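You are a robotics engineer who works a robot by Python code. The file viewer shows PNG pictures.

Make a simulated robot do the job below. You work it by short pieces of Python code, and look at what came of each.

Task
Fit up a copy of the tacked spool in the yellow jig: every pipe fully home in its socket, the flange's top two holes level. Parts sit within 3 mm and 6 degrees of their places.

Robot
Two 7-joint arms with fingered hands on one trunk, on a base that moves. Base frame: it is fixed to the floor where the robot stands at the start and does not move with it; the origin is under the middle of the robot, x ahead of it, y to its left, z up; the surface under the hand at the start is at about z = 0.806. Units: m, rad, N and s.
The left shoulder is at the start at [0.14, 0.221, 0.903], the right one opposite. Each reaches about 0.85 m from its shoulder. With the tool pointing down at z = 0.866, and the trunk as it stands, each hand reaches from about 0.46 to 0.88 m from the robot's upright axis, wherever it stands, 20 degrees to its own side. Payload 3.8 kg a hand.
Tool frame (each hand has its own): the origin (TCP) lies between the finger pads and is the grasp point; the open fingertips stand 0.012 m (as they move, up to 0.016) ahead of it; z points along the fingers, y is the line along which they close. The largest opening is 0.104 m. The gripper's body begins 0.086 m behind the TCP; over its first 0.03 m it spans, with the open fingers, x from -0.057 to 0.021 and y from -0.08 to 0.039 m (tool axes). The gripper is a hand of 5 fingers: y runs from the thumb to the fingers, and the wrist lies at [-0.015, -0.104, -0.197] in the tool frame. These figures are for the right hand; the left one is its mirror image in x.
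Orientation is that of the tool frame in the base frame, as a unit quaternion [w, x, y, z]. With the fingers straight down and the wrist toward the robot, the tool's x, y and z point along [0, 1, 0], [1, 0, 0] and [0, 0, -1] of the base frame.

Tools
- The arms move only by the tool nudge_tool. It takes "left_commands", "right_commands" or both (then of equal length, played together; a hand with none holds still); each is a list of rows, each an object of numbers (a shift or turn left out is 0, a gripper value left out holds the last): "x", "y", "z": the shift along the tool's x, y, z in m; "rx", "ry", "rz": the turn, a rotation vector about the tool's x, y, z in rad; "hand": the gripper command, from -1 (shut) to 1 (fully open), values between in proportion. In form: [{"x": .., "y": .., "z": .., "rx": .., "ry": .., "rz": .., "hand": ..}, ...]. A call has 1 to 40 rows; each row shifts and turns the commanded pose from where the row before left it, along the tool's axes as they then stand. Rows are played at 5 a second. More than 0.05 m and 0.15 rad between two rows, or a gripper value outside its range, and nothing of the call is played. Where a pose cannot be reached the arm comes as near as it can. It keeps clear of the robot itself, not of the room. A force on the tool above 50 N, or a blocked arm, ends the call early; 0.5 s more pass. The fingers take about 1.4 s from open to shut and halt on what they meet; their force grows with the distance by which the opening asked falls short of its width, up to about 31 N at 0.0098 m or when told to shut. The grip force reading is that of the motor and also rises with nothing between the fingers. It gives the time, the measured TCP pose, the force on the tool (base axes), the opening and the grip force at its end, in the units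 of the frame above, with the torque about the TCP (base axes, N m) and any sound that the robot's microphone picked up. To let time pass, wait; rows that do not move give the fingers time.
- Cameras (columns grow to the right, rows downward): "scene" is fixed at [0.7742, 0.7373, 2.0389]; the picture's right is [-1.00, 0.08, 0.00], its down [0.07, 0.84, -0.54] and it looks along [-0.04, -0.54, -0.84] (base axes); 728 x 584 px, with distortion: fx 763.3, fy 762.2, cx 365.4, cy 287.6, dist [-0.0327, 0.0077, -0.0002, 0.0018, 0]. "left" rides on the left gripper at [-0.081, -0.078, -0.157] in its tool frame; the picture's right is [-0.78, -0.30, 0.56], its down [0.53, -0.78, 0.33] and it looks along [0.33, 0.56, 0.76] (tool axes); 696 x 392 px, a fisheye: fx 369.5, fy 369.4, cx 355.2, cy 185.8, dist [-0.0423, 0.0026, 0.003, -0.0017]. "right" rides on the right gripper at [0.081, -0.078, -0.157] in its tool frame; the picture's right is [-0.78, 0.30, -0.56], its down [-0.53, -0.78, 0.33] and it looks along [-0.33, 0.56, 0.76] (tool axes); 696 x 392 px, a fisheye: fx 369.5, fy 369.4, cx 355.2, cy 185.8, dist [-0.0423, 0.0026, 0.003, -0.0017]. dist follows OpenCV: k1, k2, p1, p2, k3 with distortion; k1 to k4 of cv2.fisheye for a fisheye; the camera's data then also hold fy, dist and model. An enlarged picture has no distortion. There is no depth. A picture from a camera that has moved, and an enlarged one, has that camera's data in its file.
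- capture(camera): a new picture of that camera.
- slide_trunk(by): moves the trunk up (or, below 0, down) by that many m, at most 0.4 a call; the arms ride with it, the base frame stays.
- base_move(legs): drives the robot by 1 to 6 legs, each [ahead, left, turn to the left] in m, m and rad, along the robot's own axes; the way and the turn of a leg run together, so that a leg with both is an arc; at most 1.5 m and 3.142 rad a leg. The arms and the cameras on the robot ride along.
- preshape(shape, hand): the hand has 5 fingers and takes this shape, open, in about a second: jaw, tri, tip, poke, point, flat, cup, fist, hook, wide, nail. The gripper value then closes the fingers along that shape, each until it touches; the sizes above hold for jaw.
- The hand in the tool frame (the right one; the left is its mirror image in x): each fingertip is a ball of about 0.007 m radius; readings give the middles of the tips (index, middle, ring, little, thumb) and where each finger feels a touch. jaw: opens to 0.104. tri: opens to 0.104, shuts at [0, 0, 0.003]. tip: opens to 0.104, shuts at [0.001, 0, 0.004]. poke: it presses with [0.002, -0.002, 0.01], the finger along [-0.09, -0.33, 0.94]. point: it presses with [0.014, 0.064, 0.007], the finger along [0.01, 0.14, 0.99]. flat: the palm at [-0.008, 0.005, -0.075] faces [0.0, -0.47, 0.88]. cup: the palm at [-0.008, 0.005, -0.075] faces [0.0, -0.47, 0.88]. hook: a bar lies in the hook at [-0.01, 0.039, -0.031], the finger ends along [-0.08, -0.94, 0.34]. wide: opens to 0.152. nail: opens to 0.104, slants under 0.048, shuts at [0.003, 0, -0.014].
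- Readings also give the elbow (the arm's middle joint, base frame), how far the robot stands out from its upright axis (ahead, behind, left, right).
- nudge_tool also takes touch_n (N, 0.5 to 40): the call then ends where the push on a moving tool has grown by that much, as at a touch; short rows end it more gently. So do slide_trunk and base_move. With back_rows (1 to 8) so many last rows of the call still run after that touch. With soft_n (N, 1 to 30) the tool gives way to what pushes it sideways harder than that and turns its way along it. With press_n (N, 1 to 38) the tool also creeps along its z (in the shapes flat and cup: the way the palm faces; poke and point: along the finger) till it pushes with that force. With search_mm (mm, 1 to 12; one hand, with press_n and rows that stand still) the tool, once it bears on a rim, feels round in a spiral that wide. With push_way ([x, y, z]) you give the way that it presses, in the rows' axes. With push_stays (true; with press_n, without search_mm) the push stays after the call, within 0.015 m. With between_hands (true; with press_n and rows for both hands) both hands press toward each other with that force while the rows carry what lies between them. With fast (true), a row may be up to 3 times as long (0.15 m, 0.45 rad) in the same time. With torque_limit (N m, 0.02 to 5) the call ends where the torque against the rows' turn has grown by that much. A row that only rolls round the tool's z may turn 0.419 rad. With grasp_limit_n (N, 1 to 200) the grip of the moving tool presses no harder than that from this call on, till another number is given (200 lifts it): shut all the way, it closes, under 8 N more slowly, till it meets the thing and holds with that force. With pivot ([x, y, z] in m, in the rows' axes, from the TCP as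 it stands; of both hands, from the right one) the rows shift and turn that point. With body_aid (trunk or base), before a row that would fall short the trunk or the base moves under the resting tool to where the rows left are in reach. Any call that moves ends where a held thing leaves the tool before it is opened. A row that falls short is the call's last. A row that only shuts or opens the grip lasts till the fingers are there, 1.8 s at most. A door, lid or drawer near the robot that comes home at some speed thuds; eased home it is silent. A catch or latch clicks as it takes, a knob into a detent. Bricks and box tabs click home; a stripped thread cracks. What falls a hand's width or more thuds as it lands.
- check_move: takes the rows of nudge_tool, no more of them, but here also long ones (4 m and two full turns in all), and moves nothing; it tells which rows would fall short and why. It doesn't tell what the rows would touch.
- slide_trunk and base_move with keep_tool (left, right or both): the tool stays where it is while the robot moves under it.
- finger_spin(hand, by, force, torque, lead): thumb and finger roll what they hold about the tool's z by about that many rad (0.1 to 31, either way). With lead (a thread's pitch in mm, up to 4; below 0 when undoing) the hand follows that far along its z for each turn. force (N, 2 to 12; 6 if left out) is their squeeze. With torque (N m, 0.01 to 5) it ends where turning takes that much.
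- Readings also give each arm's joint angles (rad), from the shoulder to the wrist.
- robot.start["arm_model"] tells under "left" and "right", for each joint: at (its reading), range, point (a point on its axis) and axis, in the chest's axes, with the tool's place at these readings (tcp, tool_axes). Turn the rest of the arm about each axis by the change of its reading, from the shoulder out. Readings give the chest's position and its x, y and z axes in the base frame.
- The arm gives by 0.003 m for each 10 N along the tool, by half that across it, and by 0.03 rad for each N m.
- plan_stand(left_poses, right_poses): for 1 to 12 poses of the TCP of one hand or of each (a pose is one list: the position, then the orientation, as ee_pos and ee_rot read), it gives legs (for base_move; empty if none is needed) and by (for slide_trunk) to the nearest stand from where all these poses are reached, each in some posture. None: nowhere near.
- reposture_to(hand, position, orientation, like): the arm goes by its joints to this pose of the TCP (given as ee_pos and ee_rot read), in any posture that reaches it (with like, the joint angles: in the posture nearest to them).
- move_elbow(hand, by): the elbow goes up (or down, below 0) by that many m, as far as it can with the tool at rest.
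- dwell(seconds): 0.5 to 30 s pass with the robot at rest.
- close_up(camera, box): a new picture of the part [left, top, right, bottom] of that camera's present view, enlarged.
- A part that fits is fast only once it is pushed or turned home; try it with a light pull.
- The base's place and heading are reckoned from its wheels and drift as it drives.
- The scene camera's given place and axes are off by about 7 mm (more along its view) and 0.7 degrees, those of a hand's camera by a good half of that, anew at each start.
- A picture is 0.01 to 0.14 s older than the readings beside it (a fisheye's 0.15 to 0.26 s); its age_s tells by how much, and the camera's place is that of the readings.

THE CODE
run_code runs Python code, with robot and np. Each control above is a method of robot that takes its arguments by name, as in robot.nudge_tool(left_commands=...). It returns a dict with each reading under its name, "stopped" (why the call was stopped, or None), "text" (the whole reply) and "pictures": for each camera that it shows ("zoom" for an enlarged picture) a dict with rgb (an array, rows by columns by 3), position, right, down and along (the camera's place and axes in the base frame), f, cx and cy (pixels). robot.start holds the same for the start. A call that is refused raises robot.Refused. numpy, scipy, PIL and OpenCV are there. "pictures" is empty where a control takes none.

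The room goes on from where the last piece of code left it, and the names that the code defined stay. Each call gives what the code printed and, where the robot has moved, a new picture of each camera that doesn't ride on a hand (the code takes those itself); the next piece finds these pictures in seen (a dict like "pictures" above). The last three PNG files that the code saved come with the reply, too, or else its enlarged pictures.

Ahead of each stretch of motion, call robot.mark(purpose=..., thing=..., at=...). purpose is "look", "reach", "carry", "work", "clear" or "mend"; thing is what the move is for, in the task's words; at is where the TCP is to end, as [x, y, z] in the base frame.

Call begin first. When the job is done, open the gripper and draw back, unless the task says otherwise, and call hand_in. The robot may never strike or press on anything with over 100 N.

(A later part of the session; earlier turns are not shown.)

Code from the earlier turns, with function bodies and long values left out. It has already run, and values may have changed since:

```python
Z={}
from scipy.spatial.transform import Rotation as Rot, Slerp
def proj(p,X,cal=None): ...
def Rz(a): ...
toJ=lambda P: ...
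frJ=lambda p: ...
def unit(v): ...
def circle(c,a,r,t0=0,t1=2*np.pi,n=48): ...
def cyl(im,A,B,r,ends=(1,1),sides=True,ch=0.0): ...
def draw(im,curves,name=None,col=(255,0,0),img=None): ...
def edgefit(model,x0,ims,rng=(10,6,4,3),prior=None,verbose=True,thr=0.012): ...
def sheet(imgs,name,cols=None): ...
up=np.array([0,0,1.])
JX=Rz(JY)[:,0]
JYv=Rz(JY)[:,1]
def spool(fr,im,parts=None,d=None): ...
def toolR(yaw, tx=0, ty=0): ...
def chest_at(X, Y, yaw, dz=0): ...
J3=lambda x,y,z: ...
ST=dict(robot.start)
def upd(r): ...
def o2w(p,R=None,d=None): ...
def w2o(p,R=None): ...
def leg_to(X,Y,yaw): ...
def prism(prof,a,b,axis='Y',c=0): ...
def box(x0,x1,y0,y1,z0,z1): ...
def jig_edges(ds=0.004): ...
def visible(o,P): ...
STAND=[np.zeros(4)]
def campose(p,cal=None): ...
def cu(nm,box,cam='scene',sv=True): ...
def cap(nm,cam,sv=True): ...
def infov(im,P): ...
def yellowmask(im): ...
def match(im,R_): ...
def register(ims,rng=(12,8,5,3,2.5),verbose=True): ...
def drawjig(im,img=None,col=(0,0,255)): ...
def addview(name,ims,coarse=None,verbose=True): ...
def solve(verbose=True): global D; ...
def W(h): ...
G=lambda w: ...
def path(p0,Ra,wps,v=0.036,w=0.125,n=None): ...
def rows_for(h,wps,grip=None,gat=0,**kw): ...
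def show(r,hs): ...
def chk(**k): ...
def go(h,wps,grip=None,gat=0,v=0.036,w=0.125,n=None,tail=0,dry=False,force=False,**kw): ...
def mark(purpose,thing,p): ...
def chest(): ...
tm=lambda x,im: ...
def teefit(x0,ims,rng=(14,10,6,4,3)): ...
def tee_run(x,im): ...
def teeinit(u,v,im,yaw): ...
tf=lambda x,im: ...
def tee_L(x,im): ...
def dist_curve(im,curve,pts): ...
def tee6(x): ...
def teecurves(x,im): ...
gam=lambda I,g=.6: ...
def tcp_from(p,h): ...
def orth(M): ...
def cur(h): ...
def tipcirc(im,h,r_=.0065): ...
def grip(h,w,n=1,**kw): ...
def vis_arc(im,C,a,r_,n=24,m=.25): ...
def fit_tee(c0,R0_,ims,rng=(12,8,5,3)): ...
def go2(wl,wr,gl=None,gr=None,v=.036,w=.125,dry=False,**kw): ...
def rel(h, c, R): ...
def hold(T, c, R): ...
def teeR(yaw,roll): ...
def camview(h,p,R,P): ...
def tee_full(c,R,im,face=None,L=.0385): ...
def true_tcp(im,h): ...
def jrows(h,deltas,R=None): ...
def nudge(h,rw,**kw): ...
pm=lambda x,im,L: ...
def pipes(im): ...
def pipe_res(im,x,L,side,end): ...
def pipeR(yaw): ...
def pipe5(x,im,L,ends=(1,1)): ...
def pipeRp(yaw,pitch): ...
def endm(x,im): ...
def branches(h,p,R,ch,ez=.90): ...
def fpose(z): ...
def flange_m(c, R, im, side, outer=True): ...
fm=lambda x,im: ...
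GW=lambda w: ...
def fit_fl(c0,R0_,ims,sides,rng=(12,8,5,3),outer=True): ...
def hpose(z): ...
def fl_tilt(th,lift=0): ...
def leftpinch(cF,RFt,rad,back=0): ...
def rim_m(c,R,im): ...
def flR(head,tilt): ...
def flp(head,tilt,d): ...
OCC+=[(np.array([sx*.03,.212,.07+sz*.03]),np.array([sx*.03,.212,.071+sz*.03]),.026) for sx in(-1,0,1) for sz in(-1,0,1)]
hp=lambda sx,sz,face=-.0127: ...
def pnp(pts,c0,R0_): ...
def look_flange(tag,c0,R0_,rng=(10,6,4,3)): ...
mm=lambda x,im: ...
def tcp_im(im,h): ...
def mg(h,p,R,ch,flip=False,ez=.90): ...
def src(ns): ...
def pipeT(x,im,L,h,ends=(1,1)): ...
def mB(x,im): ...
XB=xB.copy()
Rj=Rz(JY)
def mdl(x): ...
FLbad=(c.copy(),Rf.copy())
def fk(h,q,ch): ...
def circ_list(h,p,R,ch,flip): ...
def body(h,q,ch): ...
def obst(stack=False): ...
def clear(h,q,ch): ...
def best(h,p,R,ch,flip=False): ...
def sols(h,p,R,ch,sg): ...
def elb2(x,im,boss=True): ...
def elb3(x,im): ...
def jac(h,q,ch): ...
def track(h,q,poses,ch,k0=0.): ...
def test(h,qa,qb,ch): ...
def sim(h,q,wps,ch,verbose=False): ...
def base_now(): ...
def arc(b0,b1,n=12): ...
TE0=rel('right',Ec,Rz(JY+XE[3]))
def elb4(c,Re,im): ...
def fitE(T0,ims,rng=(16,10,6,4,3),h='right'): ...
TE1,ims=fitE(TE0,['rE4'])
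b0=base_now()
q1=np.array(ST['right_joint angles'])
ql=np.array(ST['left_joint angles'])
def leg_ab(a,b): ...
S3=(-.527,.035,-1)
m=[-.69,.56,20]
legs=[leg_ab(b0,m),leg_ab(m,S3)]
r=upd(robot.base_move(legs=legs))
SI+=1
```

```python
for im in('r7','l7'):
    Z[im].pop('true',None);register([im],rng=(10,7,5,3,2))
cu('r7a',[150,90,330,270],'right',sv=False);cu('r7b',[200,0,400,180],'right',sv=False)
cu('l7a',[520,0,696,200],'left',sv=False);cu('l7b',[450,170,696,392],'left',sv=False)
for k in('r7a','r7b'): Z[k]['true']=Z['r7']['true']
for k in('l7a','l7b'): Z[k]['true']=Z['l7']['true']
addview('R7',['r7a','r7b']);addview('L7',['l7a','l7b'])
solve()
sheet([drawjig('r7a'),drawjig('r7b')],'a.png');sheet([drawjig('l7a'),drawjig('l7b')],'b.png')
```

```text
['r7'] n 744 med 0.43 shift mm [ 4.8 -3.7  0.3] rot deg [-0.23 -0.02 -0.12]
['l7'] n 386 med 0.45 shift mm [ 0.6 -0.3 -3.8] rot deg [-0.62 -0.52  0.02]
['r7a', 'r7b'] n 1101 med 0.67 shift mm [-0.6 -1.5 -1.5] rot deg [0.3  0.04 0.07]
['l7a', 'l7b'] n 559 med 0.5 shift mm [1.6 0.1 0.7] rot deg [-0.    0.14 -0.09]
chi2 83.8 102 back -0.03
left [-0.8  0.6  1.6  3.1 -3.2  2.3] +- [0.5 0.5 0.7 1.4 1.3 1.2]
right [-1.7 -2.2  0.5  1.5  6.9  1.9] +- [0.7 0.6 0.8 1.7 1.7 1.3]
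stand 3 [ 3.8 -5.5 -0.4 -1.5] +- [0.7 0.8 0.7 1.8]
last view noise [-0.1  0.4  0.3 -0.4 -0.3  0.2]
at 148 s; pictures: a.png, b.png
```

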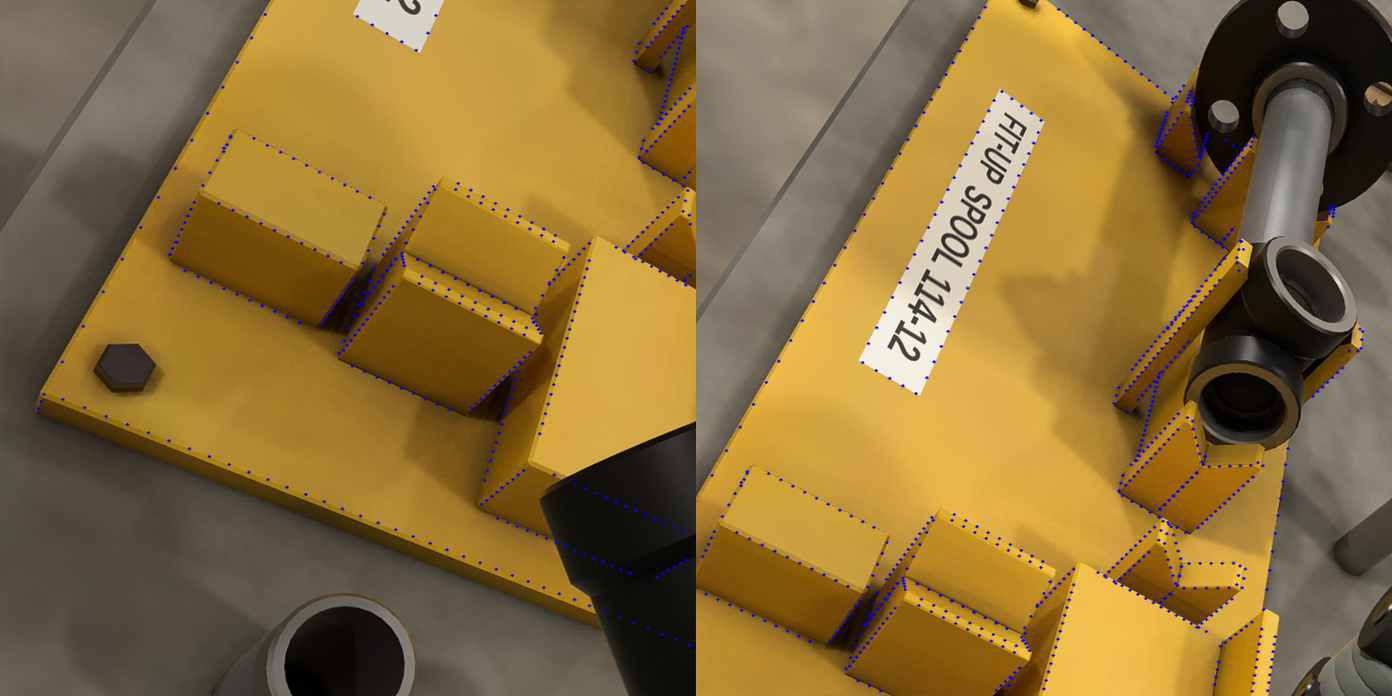

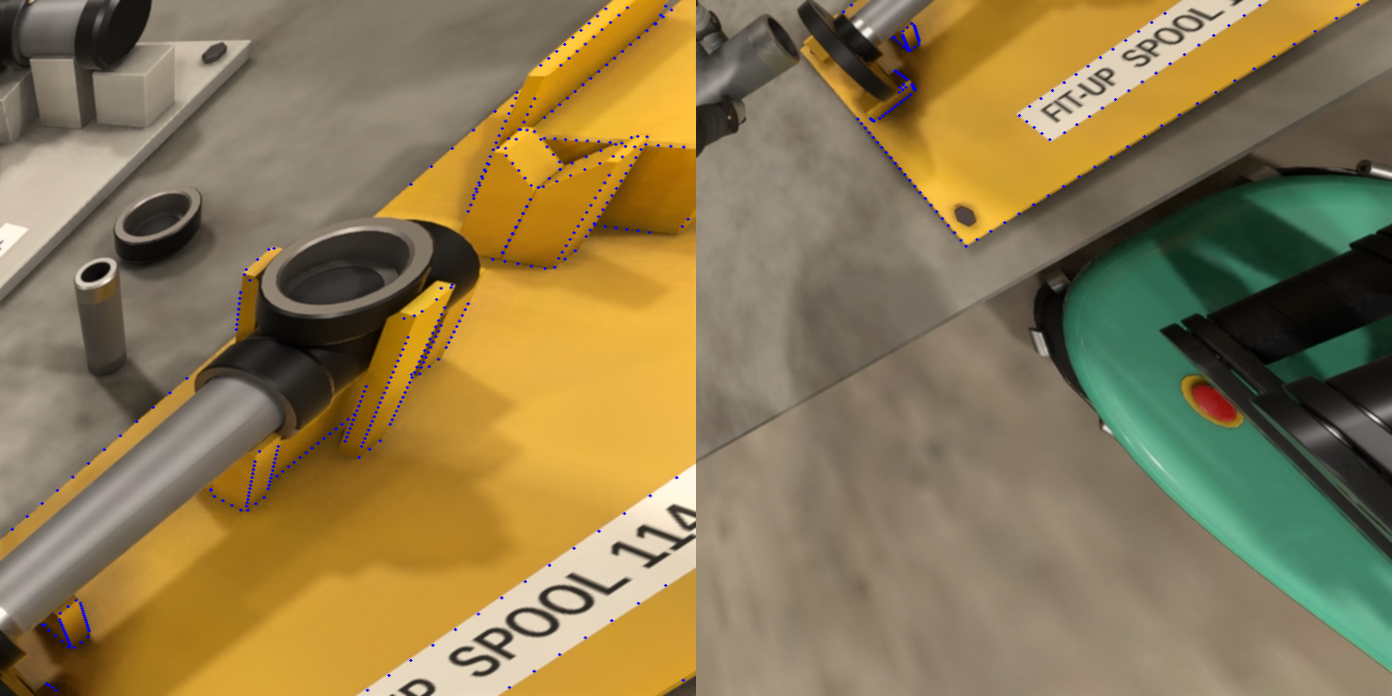

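```python
cu('lBz',[250,130,520,330],'left',sv=False)
p,R=W('left');u=proj('s0',p+R@np.array([.04,0,0]));cu('sB',[u[0]-45,u[1]-45,u[0]+45,u[1]+45],sv=False)
xB=edgefit(mB,XB,['lBz'],rng=(8,5,3));print(xB*1e3)
xB2=edgefit(mB,xB,['lBz','sB'],rng=(8,5,3));print(xB2*1e3)
sheet([draw('lBz',mB(xB,'lBz')),draw('sB',mB(xB,'sB'))],'a.png')
def TP_(x):
    a=unit([1,x[3],x[4]]);z=unit(np.array([0,0,-1.])-a*(-a[2]));return x[:3].copy(),np.c_[a,np.cross(z,a),z]
TB=TP_((xB+xB2)/2)
def Bpose(Y,z,tx=2,T=None,X=0):
    return hold(T or TB,J3(X,Y,z),Rot.from_rotvec(-JYv*np.radians(tx)).as_matrix()@pipeR(90))
pp,RR=Bpose(-99.5,115);print(toJ(pp)*1e3,(Rj.T@RR).round(3))
wp=[(J3(-5,0,165),toolR(-2,4)),(pp,RR)]
ch=chest();sim('left',ST['left_joint angles'],wp+[Bpose(-99.5,60)],ch,True)
go('left',wp+[Bpose(-99.5,60)],dry=True)
pr,Rr=W('right');print(toJ(pr)*1e3, 'left cam in right tool',(Rr.T@(pp+RR@np.array([-.081,-.078,-.157])-pr)*1e3).round(),(Rr.T@(pp-up*.055+RR@np.array([-.081,-.078,-.157])-pr)*1e3).round())
```

```text
edgefit n 62 med 0.37 inl 0.85
[ 12.6998   1.6174   4.2937 -40.7546  36.1229]
  edgefit n 110 med 0.59 inl 0.72
[ 12.6908   2.0594   4.2589 -29.7843  34.8497]
[  -2.4169 -112.2663  118.7442] [[ 0.034  0.999  0.035]
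 [ 0.999 -0.035  0.035]
 [ 0.037  0.034 -0.999]]
marg 0.29(J1) clear (92, 26, [-80.0, -165.0, 83.0]) tb 159 err 0 q [2.58, 0.03, -1.56, 1.62, 1.42, -1.59, 1.54] el [-130.0, 228.0, 243.0]
CHECK 14 every row is in reach
[ -35.9156 -288.3503  165.7996] left cam in right tool [ 65.  93. -96.] [ 65.  88. -41.]
at 148 s; pictures: scene, a.png
```

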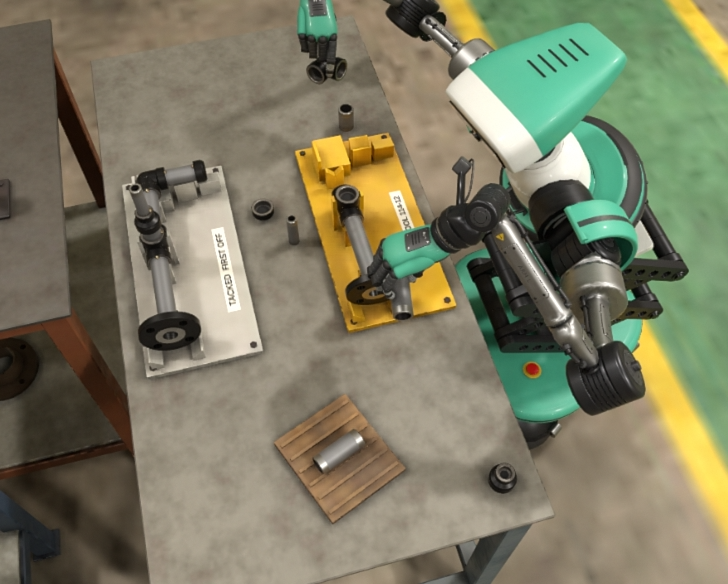

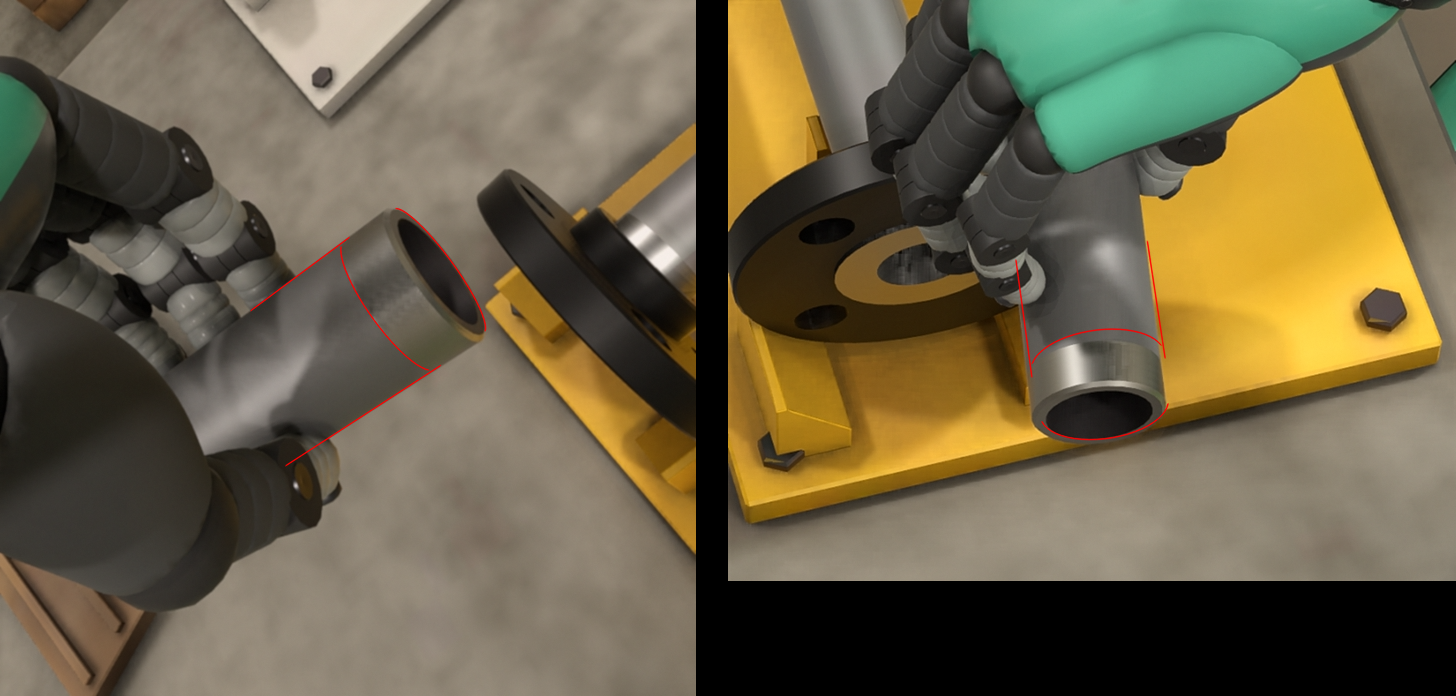

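```python
mark('carry','middle pipe',Bpose(-82.5,60)[0])
go('left',wp,tail=2)
cap('l8','left');cap('r8','right');
```

```text
t 152.1 stopped None
left J [  -3.9 -113.   120.4] y [ 0.999 -0.033  0.034] z [ 0.035  0.03  -0.999] F [-0.6  0.  -2.6] M [-0.06 -0.03 -0.02] open 0.0242 gf 31.0
   q [2.651, 0.012, -1.491, 1.501, 1.484, -1.655, 1.445] elbow [-144.  222.  257.] 
   tips [[-4.9, 20.9, 4.2], [11.1, 20.5, 3.9], [28.1, 20.5, 0.1], [43.1, 18.4, -11.9], [-0.4, -19.4, 2.2]]
  > left_mean force: [0.08, 0.04, -3.15]
  > left_touch: [[-0.0057, 0.0177, 0.0035], [0.0114, 0.0172, 0.0042], [0.0285, 0.0151, 0.0017], -, [0.0001, -0.0157, 0.003]]
  > right_mean force: [0.24, -0.02, -3.89]
  > right_touch: [[-0.0002, 0.0278, 0.0034], -, -, -, [-0.0018, -0.0267, 0.0035]]
  > left joints allow a turn about the tool's z of: [2.443, -0.698]
  > stops so far: 1
   err [-1.5 -0.7  1.6] rot [-0.3  -0.03  0.12]
at 152 s; pictures: scene, l8.png, r8.png
```

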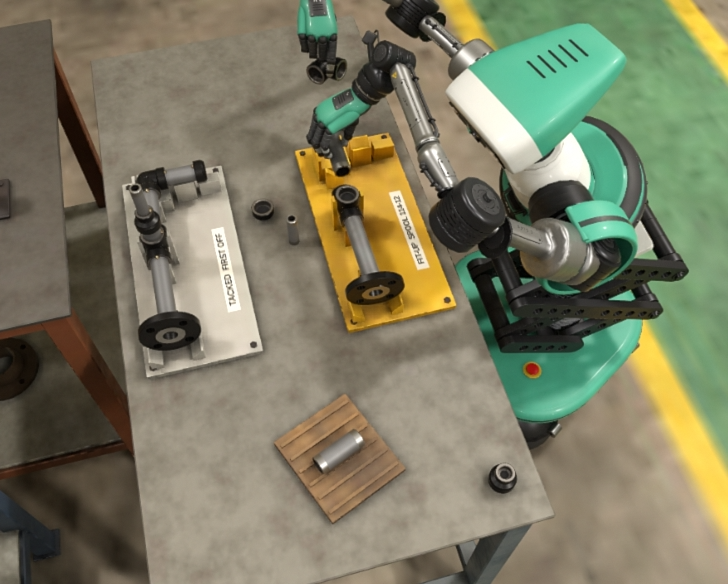

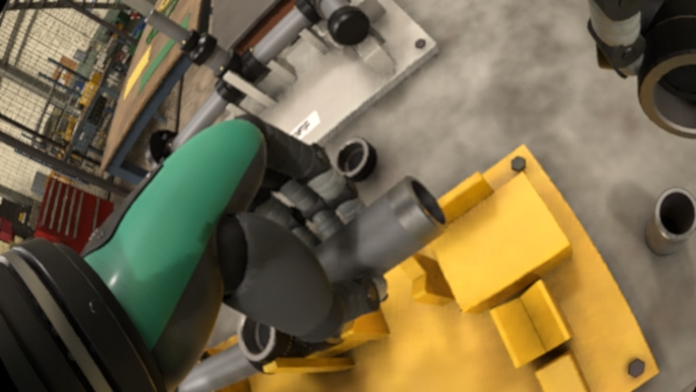

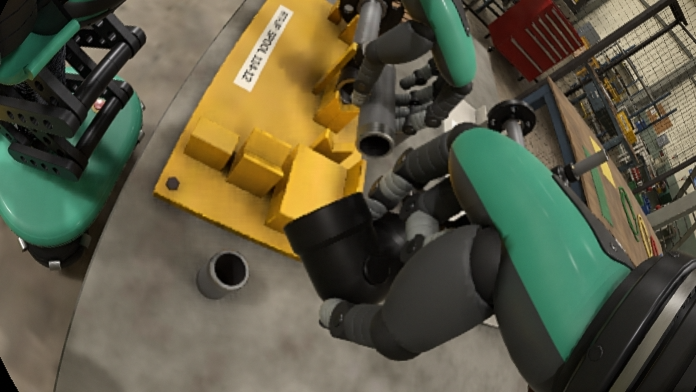

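```python
cap('l8','left',False);cap('r8','right',False)
cu('l8a',[400,130,660,390],'left',sv=False);cu('l8b',[290,160,470,320],'left',sv=False)
cu('r8a',[150,90,330,270],'right',sv=False);cu('r8b',[200,0,400,180],'right',sv=False);cu('r8c',[320,50,440,170],'right',sv=False)
addview('L8b',['l8a'],'l8');addview('R8b',['r8a','r8b'],'r8');solve()
Z['l8b']['true']=Z['l8a']['true'];Z['r8c']['true']=Z['r8a']['true']
p,R=W('left');c=p+R@TB[0];a=Rj.T@R@TB[1][:,0];print(toJ(c)*1e3,a)
u=proj('s0',c+JYv*.03);cu('sB',[u[0]-35,u[1]-30,u[0]+35,u[1]+40],sv=False)
def mB2(x,im):
    c=frJ(x[:3]);a=Rj@unit([x[3],1,x[4]]);A,B=c-a*.0575,c+a*.0575
    if im[0]=='l': o=cyl(im,A,B,.0167,ends=(1,0),ch=.0008);o[0]=o[0][:9];o[1]=o[1][:7];o.append(vis_arc(im,A+a*.013,a,.0167))
    elif im[0]=='r': o=cyl(im,A,B,.0167,ends=(1,0),ch=.0008);o.append(circle(A,a,.0133));o.append(vis_arc(im,A+a*.013,a,.0167))
    else: o=cyl(im,A,B,.0167,ends=(0,1),ch=.0008);o[0]=o[0][-8:];o[1]=o[1][-8:];o.append(circle(B,a,.0133))
    return o
x0=np.r_[toJ(c),a[0],a[2]]
x1=edgefit(mB2,x0,['l8b','r8c'],rng=(12,8,5,3));print(x1*1e3)
x2=edgefit(mB2,x1,['l8b','r8c','sB'],rng=(8,5,3));print(x2*1e3)
sheet([draw('l8b',mB2(x1,'l8b')),gam(draw('r8c',mB2(x1,'r8c')))],'a.png');draw('sB',mB2(x1,'sB'),'b.png');
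```

```text
['l8a'] n 473 med 0.53 shift mm [-1.2  0.1  1.7] rot deg [-0.07 -0.23 -0.29]
['r8a', 'r8b'] n 1069 med 0.7 shift mm [-0.2 -1.8 -0.9] rot deg [0.26 0.11 0.05]
chi2 96.7 114 back -0.03
left [-0.6  0.7  1.6  3.4 -3.3  2.3] +- [0.5 0.5 0.7 1.4 1.3 1.2]
right [-1.7 -2.2  0.7  1.7  6.6  2. ] +- [0.6 0.6 0.7 1.6 1.6 1.3]
stand 3 [ 4.3 -6.8 -0.4 -2.2] +- [0.6 0.6 0.7 1.6]
last view noise [ 0.1 -0.4 -0.5 -0.5 -0.1 -0.2]
[  -1.3744 -101.599   116.5009] [-0.0014  1.     -0.0052]
  edgefit n 168 med 0.47 inl 0.67
[  -1.5637 -102.5166  115.5645  -17.5696  -38.3967]
  edgefit n 255 med 0.49 inl 0.8
[  -1.2643 -102.2611  114.8837  -15.4482  -46.4103]
at 152 s; pictures: a.png, b.png
```

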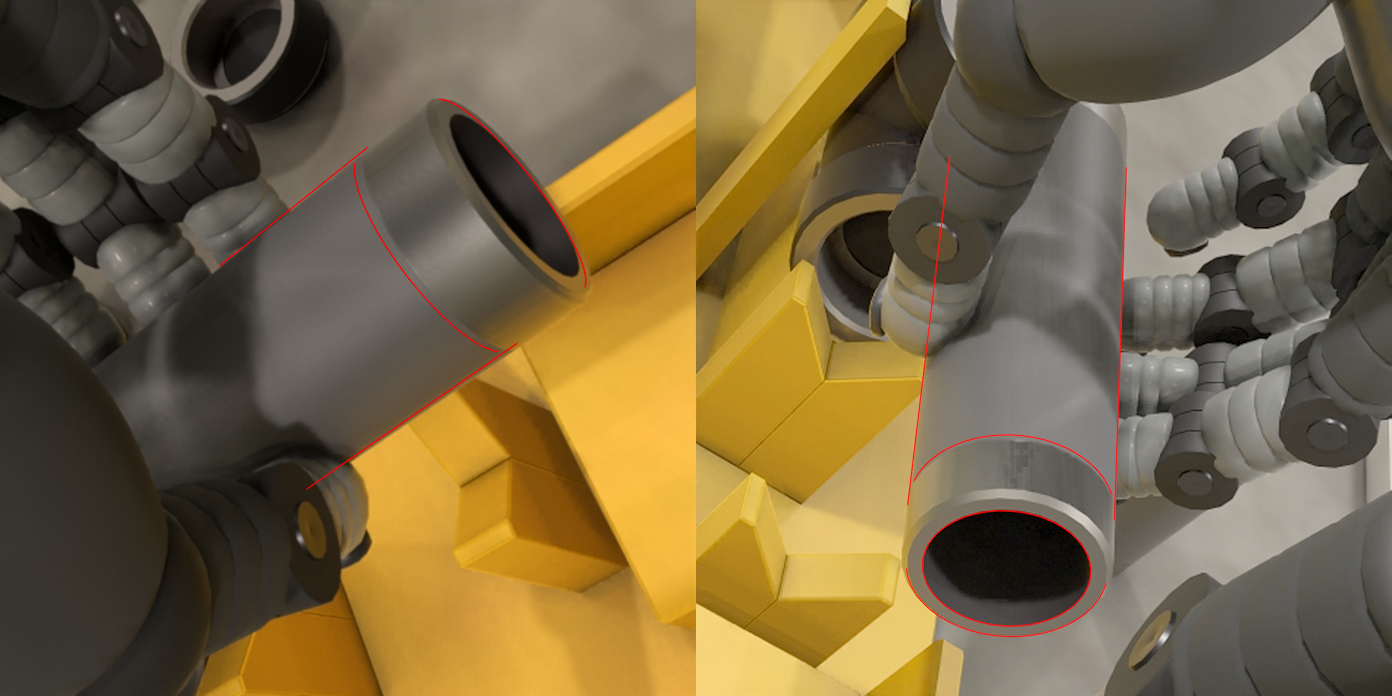

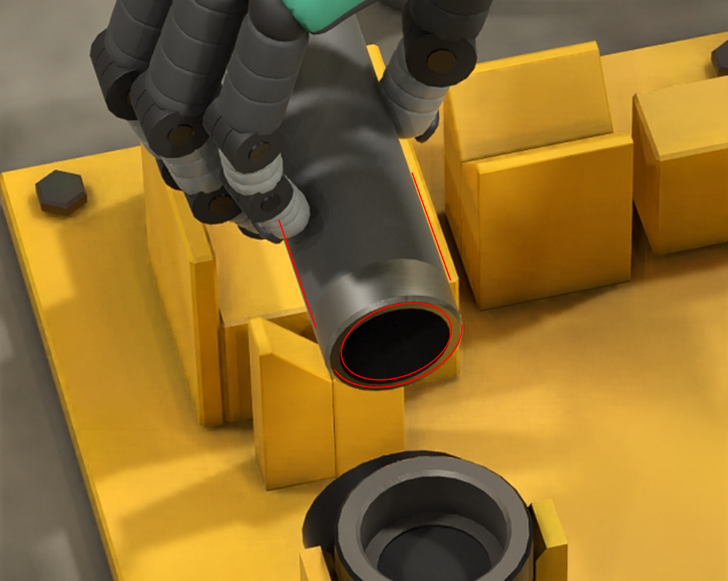

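```python
xm=(x1+x2)/2
a=Rj@unit([xm[3],1,xm[4]]);zz=unit(up-a*a[2]);TB=rel('left',frJ(xm[:3]),np.c_[a,np.cross(zz,a),zz]);print(TB[0]*1e3)
def Bpose(Y,z,X=0,pit=0.):
    return hold(TB,J3(X,Y,z),Rot.from_rotvec(JX*np.radians(pit)).as_matrix()@pipeR(90))
pp,RR=Bpose(-99.5,68,pit=-.5);print(toJ(pp)*1e3,(Rj.T@RR).round(3))
go('left',[Bpose(-100,100,pit=-1),(pp,RR)],v=.014,touch_n=6,tail=1)
def meas_B(x0):
    cu('r9c',[290,50,420,180],'right',sv=False);cu('l9b',[290,160,470,320],'left',sv=False)
    cu('r9a',[150,90,330,270],'right',sv=False);cu('l9a',[430,100,696,392],'left',sv=False)
    register(['r9a'],rng=(6,4,3));register(['l9a'],rng=(6,4,3));Z['r9c']['true']=Z['r9a']['true'];Z['l9b']['true']=Z['l9a']['true']
    x=edgefit(mB2,x0,['l9b','r9c'],rng=(10,6,4,3));print(x*1e3)
    sheet([draw('l9b',mB2(x,'l9b')),gam(draw('r9c',mB2(x,'r9c')))],'a.png');return x
p,R=W('left');c=p+R@TB[0];a=Rj.T@R@TB[1][:,0];print(toJ(c)*1e3,a)
xb=meas_B(np.r_[toJ(c),a[0],a[2]])
```

```text
[11.8649  1.7816  5.5264]
[  -2.5586 -111.584    72.6821] [[ 0.049  0.998  0.036]
 [ 0.997 -0.051  0.063]
 [ 0.065  0.033 -0.997]]
t 154.4 stopped None
left J [  -2.6 -111.5   71.7] y [ 0.998 -0.051  0.03 ] z [ 0.033  0.061 -0.998] F [-0.4  0.7 -3. ] M [-0.04  0.02 -0.01] open 0.0242 gf 31.3
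   q [2.585, 0.021, -1.541, 1.587, 1.426, -1.625, 1.494] elbow [-132.  224.  241.] 
   tips [[-4.9, 20.9, 4.2], [11.1, 20.5, 3.9], [28.1, 20.5, 0.1], [43.1, 18.4, -11.9], [-0.4, -19.4, 2.2]]
  > left_touch: [[-0.0059, 0.0181, 0.0026], [0.0108, 0.0163, 0.0038], [0.0265, 0.0151, 0.0008], -, [0.0001, -0.0162, 0.0037]]
  > right_touch: [[-0.0004, 0.0269, 0.003], -, -, -, [-0.001, -0.027, 0.0039]]
  > left joints allow a turn about the tool's z of: [2.618, -0.873]
  > stops so far: 1
   err [-0.1  0.1 -1. ] rot [-0.11  0.15  0.02]
[ -0.0731 -99.4515  66.9595] [-0.0003  0.9999 -0.0106]
['r9a'] n 368 med 0.71 shift mm [-1.7  5.6  4.3] rot deg [-1.2  -0.25  0.02]
['l9a'] n 633 med 0.62 shift mm [-0.6 -2.1  0.5] rot deg [ 0.44 -0.39  0.25]
  edgefit n 149 med 1.13 inl 0.59
[ -1.273  -99.7286  72.0994 -10.1057  30.6354]
at 154 s; pictures: scene, a.png
```

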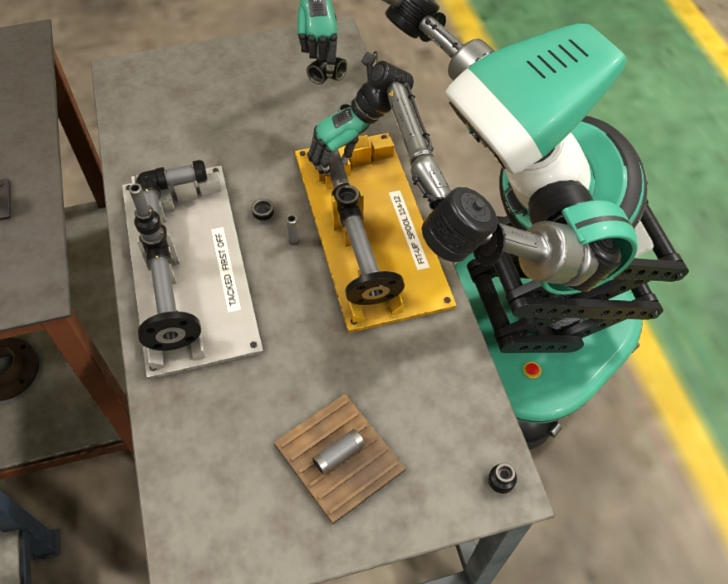

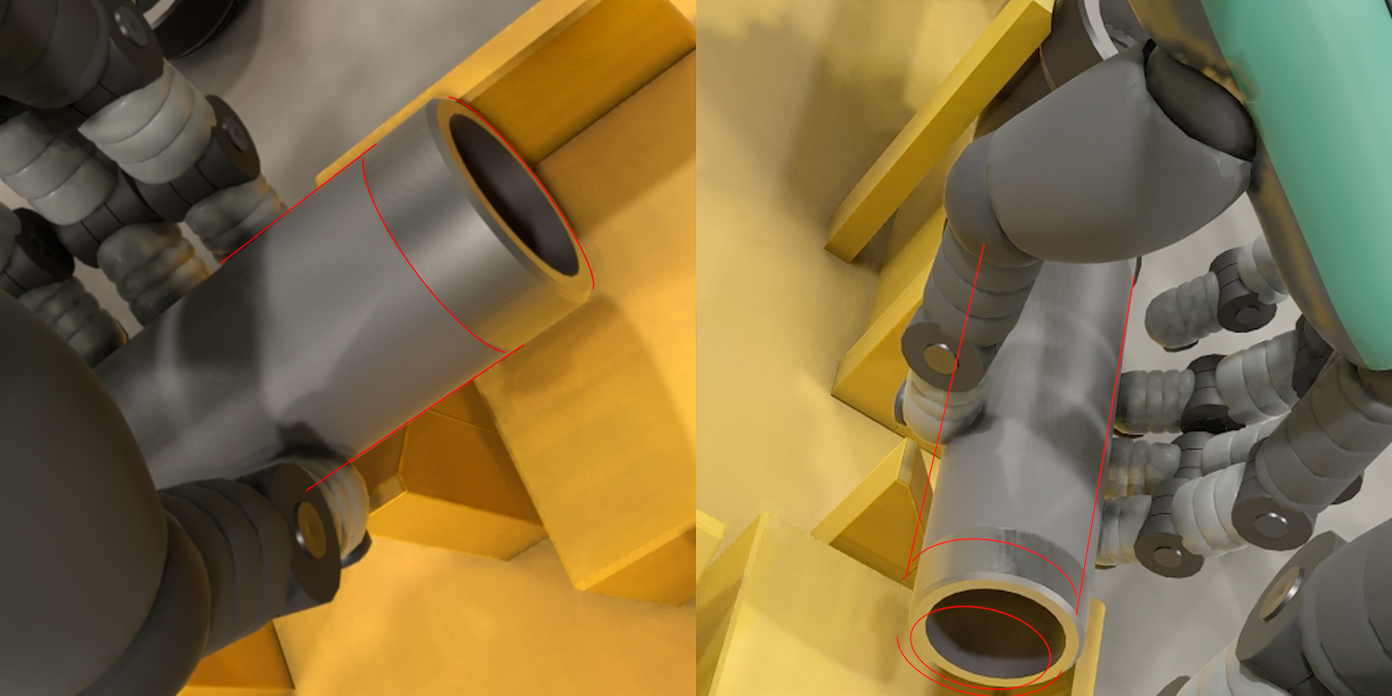

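```python
r=nudge('left',jrows('left',[(0,0,-2.5)]*2+[(0,0,-1.3)]*2)+[{'x':0.}]*2,touch_n=6)
p,R=W('left');c=p+R@TB[0];print(toJ(c)*1e3)
cu('l9b',[290,160,470,320],'left',sv=False);u=proj('s0',J3(0,-50,60));cu('sB',[u[0]-35,u[1]-35,u[0]+35,u[1]+25],sv=False)
sheet([Z['l9b']['rgb'],Z['sB']['rgb']],'a.png')
```

```text
t 155.8 stopped None
left J [  -2.  -112.6   64.4] y [ 0.998 -0.05   0.031] z [ 0.034  0.061 -0.998] F [ 0.2 -0.  -1.3] M [ 0.01 -0.01  0.  ] open 0.0242 gf 31.1
   q [2.594, 0.024, -1.564, 1.6, 1.435, -1.606, 1.508] elbow [-132.  227.  243.] 
   tips [[-4.9, 20.9, 4.2], [11.1, 20.5, 3.9], [28.1, 20.5, 0.1], [43.1, 18.4, -11.9], [-0.4, -19.4, 2.2]]
  > left_mean force: [0.32, -0.2, -2.52]
  > left_touch: [[-0.0063, 0.0179, 0.0027], [0.0113, 0.0168, 0.004], [0.0265, 0.0158, 0.0015], -, [0.0006, -0.0158, 0.0029]]
  > right_mean force: [0.02, 0.16, -3.53]
  > right_touch: [[0.0004, 0.0272, 0.003], -, -, -, [-0.0011, -0.0266, 0.0036]]
  > left joints allow a turn about the tool's z of: [2.618, -0.873]
  > stops so far: 1
[   0.5396 -100.5356   59.7322]
at 156 s; pictures: scene, a.png
```

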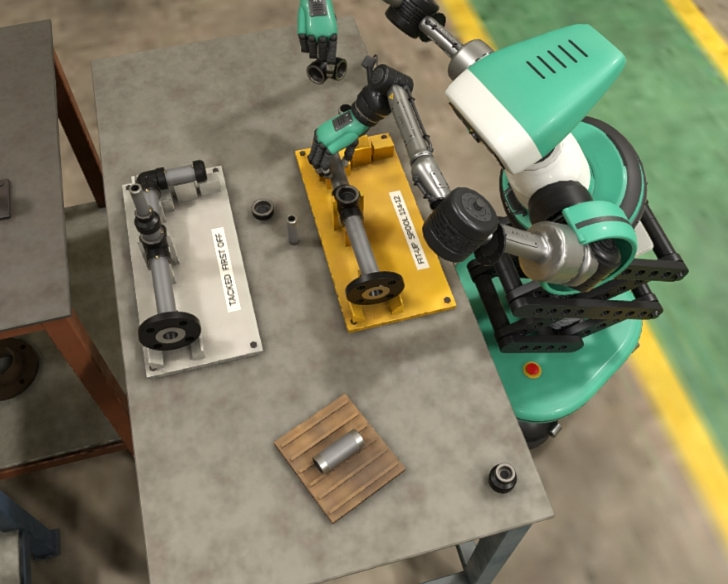

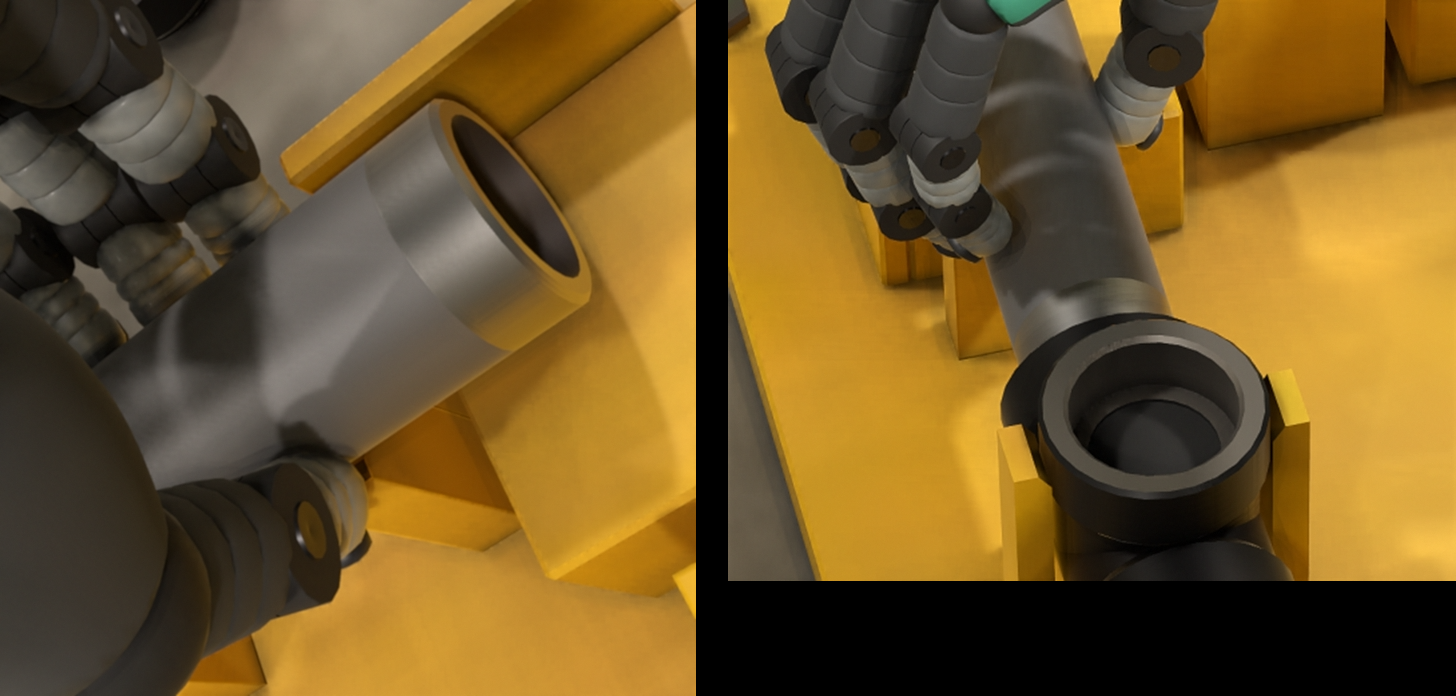

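```python
mark('work','middle pipe',Bpose(-82.5,60)[0])
r=nudge('left',jrows('left',[(-.2,1.5,-.9)]+[(0,2.5,0)]*8),touch_n=10)
p,R=W('left');c=p+R@TB[0];print(toJ(c)*1e3)
cu('l9b',[290,160,470,320],'left',sv=False);u=proj('s0',J3(0,-50,60));cu('sB',[u[0]-35,u[1]-35,u[0]+35,u[1]+25],sv=False)
sheet([Z['l9b']['rgb'],draw('sB',spool(frJ,'sB',['tee']))],'a.png')
```

```text
t 158.6 stopped stopped in row 9 (left hand): the force on the tool changed by as much as was asked; the commanded pose now lies on the row's line, as far along as the tool got
left J [ -1.9 -94.6  65. ] y [ 0.998 -0.06   0.031] z [ 0.034  0.064 -0.997] F [ 1.7 -4.7 -2.8] M [ 0.01  0.01 -0.03] open 0.0243 gf 30.4
   q [2.587, 0.089, -1.557, 1.667, 1.428, -1.606, 1.499] elbow [-129.  244.  242.] 
   tips [[-4.9, 20.9, 4.2], [11.1, 20.5, 3.9], [27.6, 19.7, -0.2], [43.1, 18.4, -11.9], [-2.2, -19.6, 3.3]]
  > left_touch: [[-0.0057, 0.0183, 0.0024], [0.0093, 0.0169, 0.0045], [0.0275, 0.0149, 0.0], -, [0.0006, -0.0164, 0.003]]
  > right_touch: [[-0.0004, 0.0262, 0.0029], -, -, -, [-0.0008, -0.0276, 0.0041]]
  > left joints allow a turn about the tool's z of: [2.793, -1.047]
  > stops so far: 1
  > stopped in row 9 (left hand): the force on the tool changed by as much as was asked; the commanded pose now lies on the row's line, as far along as the tool got
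[  0.7464 -82.5758  60.2774]
at 159 s; pictures: scene, a.png
```

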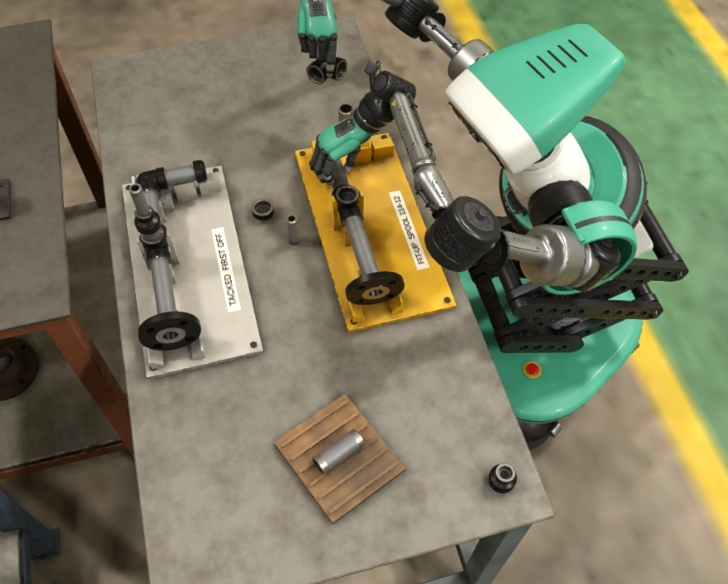

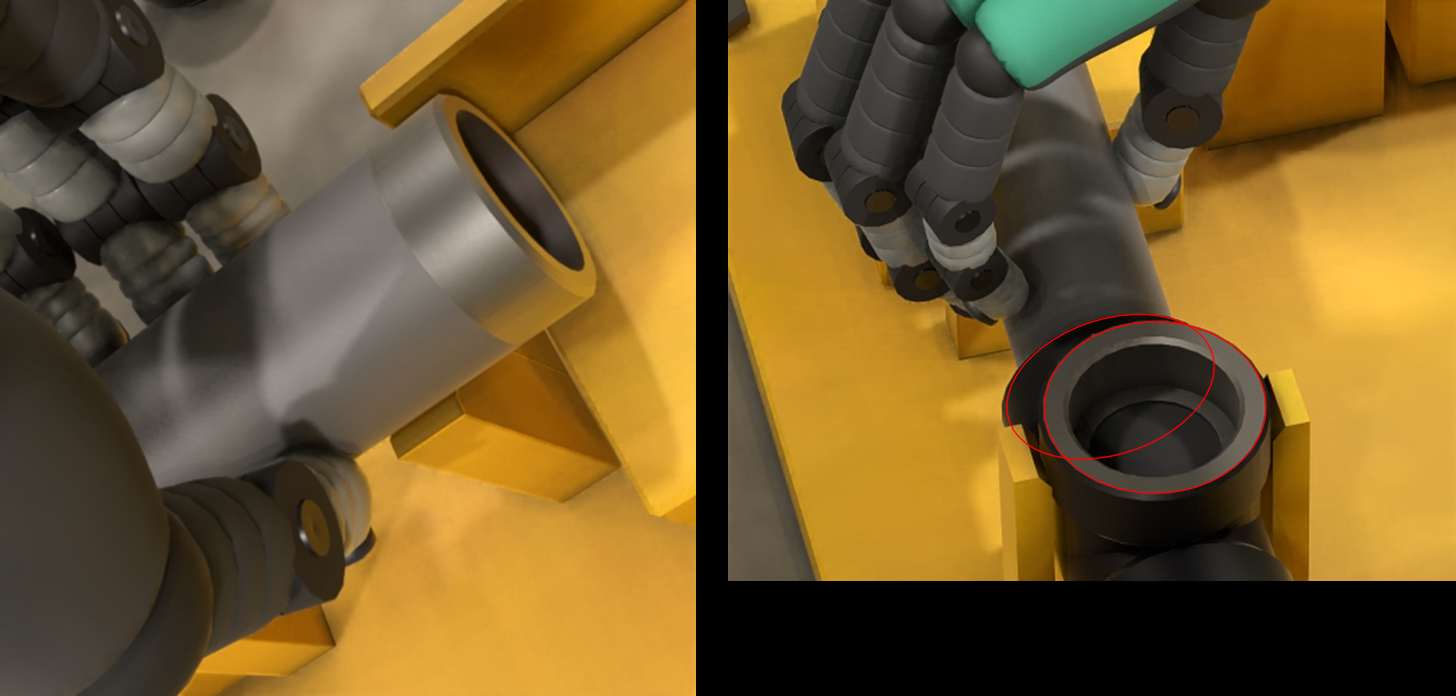

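```python
cu('sF3',[335,250,415,325],sv=False)
c,Rf,ims=fit_fl(J3(-.4,191.6,60),FLbad[1],['sF3'],[-1],rng=(6,4,3));print(toJ(c)*1e3,(Rj.T@Rf[:,2]).round(3))
th=np.array([0,-.0475,.003])
def thumb_at(P,R): return P-R@th,R
Rp=toolR(-90,20)
p,R=W('left')
wp=[(p+up*.045,R),(J3(-5,-20,160),toolR(-25,8)),thumb_at(J3(-3,215,140),toolR(-85,18)),thumb_at(J3(-3,223,112),Rp),thumb_at(J3(-3,223,81),Rp)]
print([(toJ(w[0])*1e3).round() for w in wp])
ch=chest();sim('left',ST['left_joint angles'],wp+[thumb_at(J3(-3,203,81),Rp)],ch,True)
_,o=path(p,R,wp)
for pp,RR in o: print((toJ(pp+RR@th)*1e3).round(),(toJ(pp+RR@np.array([.011,.047,.004]))*1e3).round())
go('left',wp,dry=True)
```

```text
edgefit n 238 med 0.28 inl 0.87
[  1.0569 196.2811  67.8588] [-0.063 -0.99   0.125]
[array([ -2., -95., 110.]), array([ -5., -20., 160.]), array([  1., 171., 158.]), array([ -3., 179., 131.]), array([ -3., 179., 100.])]
marg 0.31(J1) clear (72, 26, [4.0, 210.0, 114.0]) tb 69 err 0 q [1.96, 1.09, -0.99, 1.81, 2.35, -1.33, -0.74] el [-222.0, 497.0, 94.0]
[-49. -92.  61.] [ 46. -86.  63.]
[-49. -92.  77.] [ 46. -86.  80.]
[-49. -92. 104.] [ 46. -86. 107.]
[-49. -81. 123.] [ 46. -80. 127.]
[-50. -54. 139.] [ 45. -64. 145.]
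[-49. -22. 149.] [ 43. -43. 159.]
[-47.   5. 150.] [ 42. -26. 163.]
[-44.  30. 149.] [ 41. -10. 164.]
[-40.  56. 148.] [ 40.   7. 164.]
[-35.  82. 148.] [ 39.  25. 165.]
[-29. 108. 147.] [ 38.  43. 166.]
[-23. 133. 146.] [ 36.  61. 166.]
[-17. 156. 145.] [ 33.  78. 166.]
[-12. 176. 144.] [ 29.  94. 167.]
[ -8. 194. 143.] [ 25. 108. 167.]
[ -4. 209. 141.] [ 19. 121. 168.]
[ -3. 221. 126.] [ 10. 132. 157.]
[ -3. 223.  95.] [  8. 134. 127.]
[ -3. 223.  81.] [  8. 134. 112.]
CHECK 18 every row is in reach
at 159 s; pictures: scene, 1372_zoom.png
```

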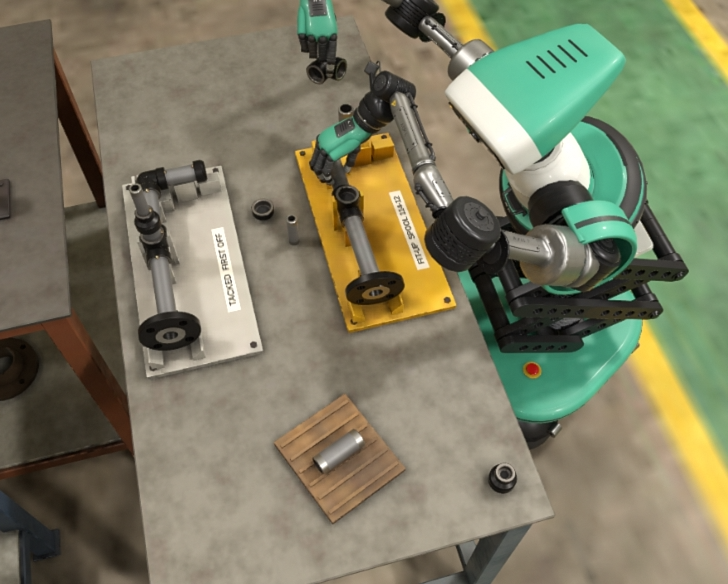

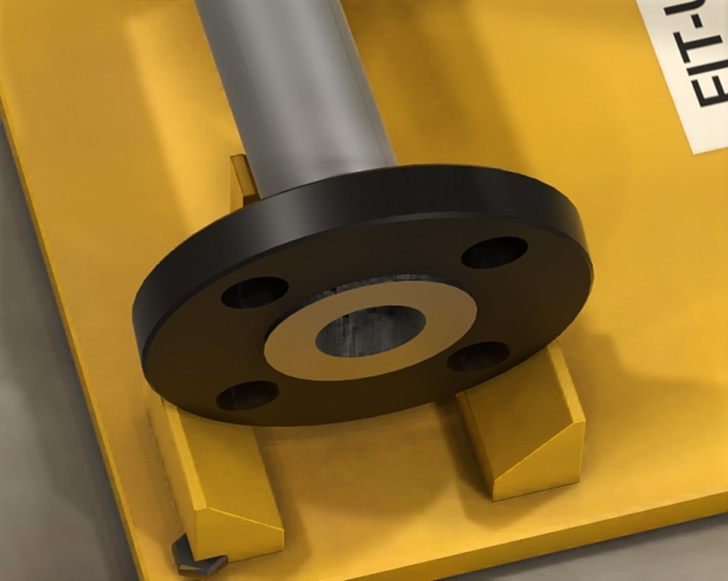

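```python
p,R=W('left')
mark('clear','middle pipe',p+up*.045)
grip('left',.048)
p,R=W('left')
wp=[(p+up*.045,R),(J3(-5,-20,160),toolR(-25,8)),thumb_at(J3(-3,219,142),toolR(-85,18)),thumb_at(J3(-3,227,114),Rp),thumb_at(J3(-3,224,81),Rp)]
mark('mend','flange',wp[-1][0])
go('left',wp,grip=.081,gat=3,tail=1)
print(clear('left',ST['left_joint angles'],chest()))
cap('l10','left');cap('r10','right',False);cu('r10c',[300,40,420,180],'right');
```

```text
t 161.2 stopped None
left J [ -2.5 -95.5  65.1] y [ 0.998 -0.056  0.031] z [ 0.035  0.064 -0.997] F [-0.5  0.4 -0.2] M [ 0.07 -0.02 -0.01] open 0.0475 gf 0.0
   q [2.587, 0.082, -1.557, 1.662, 1.428, -1.609, 1.503] elbow [-130.  240.  240.] 
   tips [[-6.0, 30.8, 4.6], [11.5, 30.8, 4.5], [28.4, 30.9, 0.3], [42.9, 34.0, -12.2], [-0.7, -31.0, 2.1]]
  > left_mean force: [0.46, -0.39, -0.56]
  > right_mean force: [-0.09, -0.05, -3.37]
  > right_touch: [[0.0003, 0.0271, 0.0022], -, -, -, [-0.0004, -0.0266, 0.0047]]
  > left joints allow a turn about the tool's z of: [2.793, -1.047]
  > stops so far: 1
t 165.2 stopped None
left J [ -3.4 182.7  97.9] y [ 0.002 -0.94   0.342] z [ 0.004 -0.342 -0.94 ] F [ 0.5 -0.3 -0.5] M [0.   0.02 0.  ] open 0.0821 gf 0.1
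   q [1.913, 1.14, -0.953, 1.798, 2.365, -1.367, -0.784] elbow [-236.  506.   90.] 
   tips [[-6.2, 48.0, 3.9], [11.0, 48.9, 4.2], [28.1, 48.1, 0.5], [42.4, 45.5, -13.6], [0.2, -49.2, 3.2]]
  > right_touch: [[-0.0004, 0.0272, 0.003], -, -, -, [-0.0013, -0.0264, 0.004]]
  > left joints allow a turn about the tool's z of: [2.094, -3.84]
  > stops so far: 1
   err [-0.4  2.3 -2.2] rot [-0.01 -0.21  0.17]
(85, 26, [4.0, 210.0, 114.0], 90)
at 165 s; pictures: scene, l10.png, r10c.png
```

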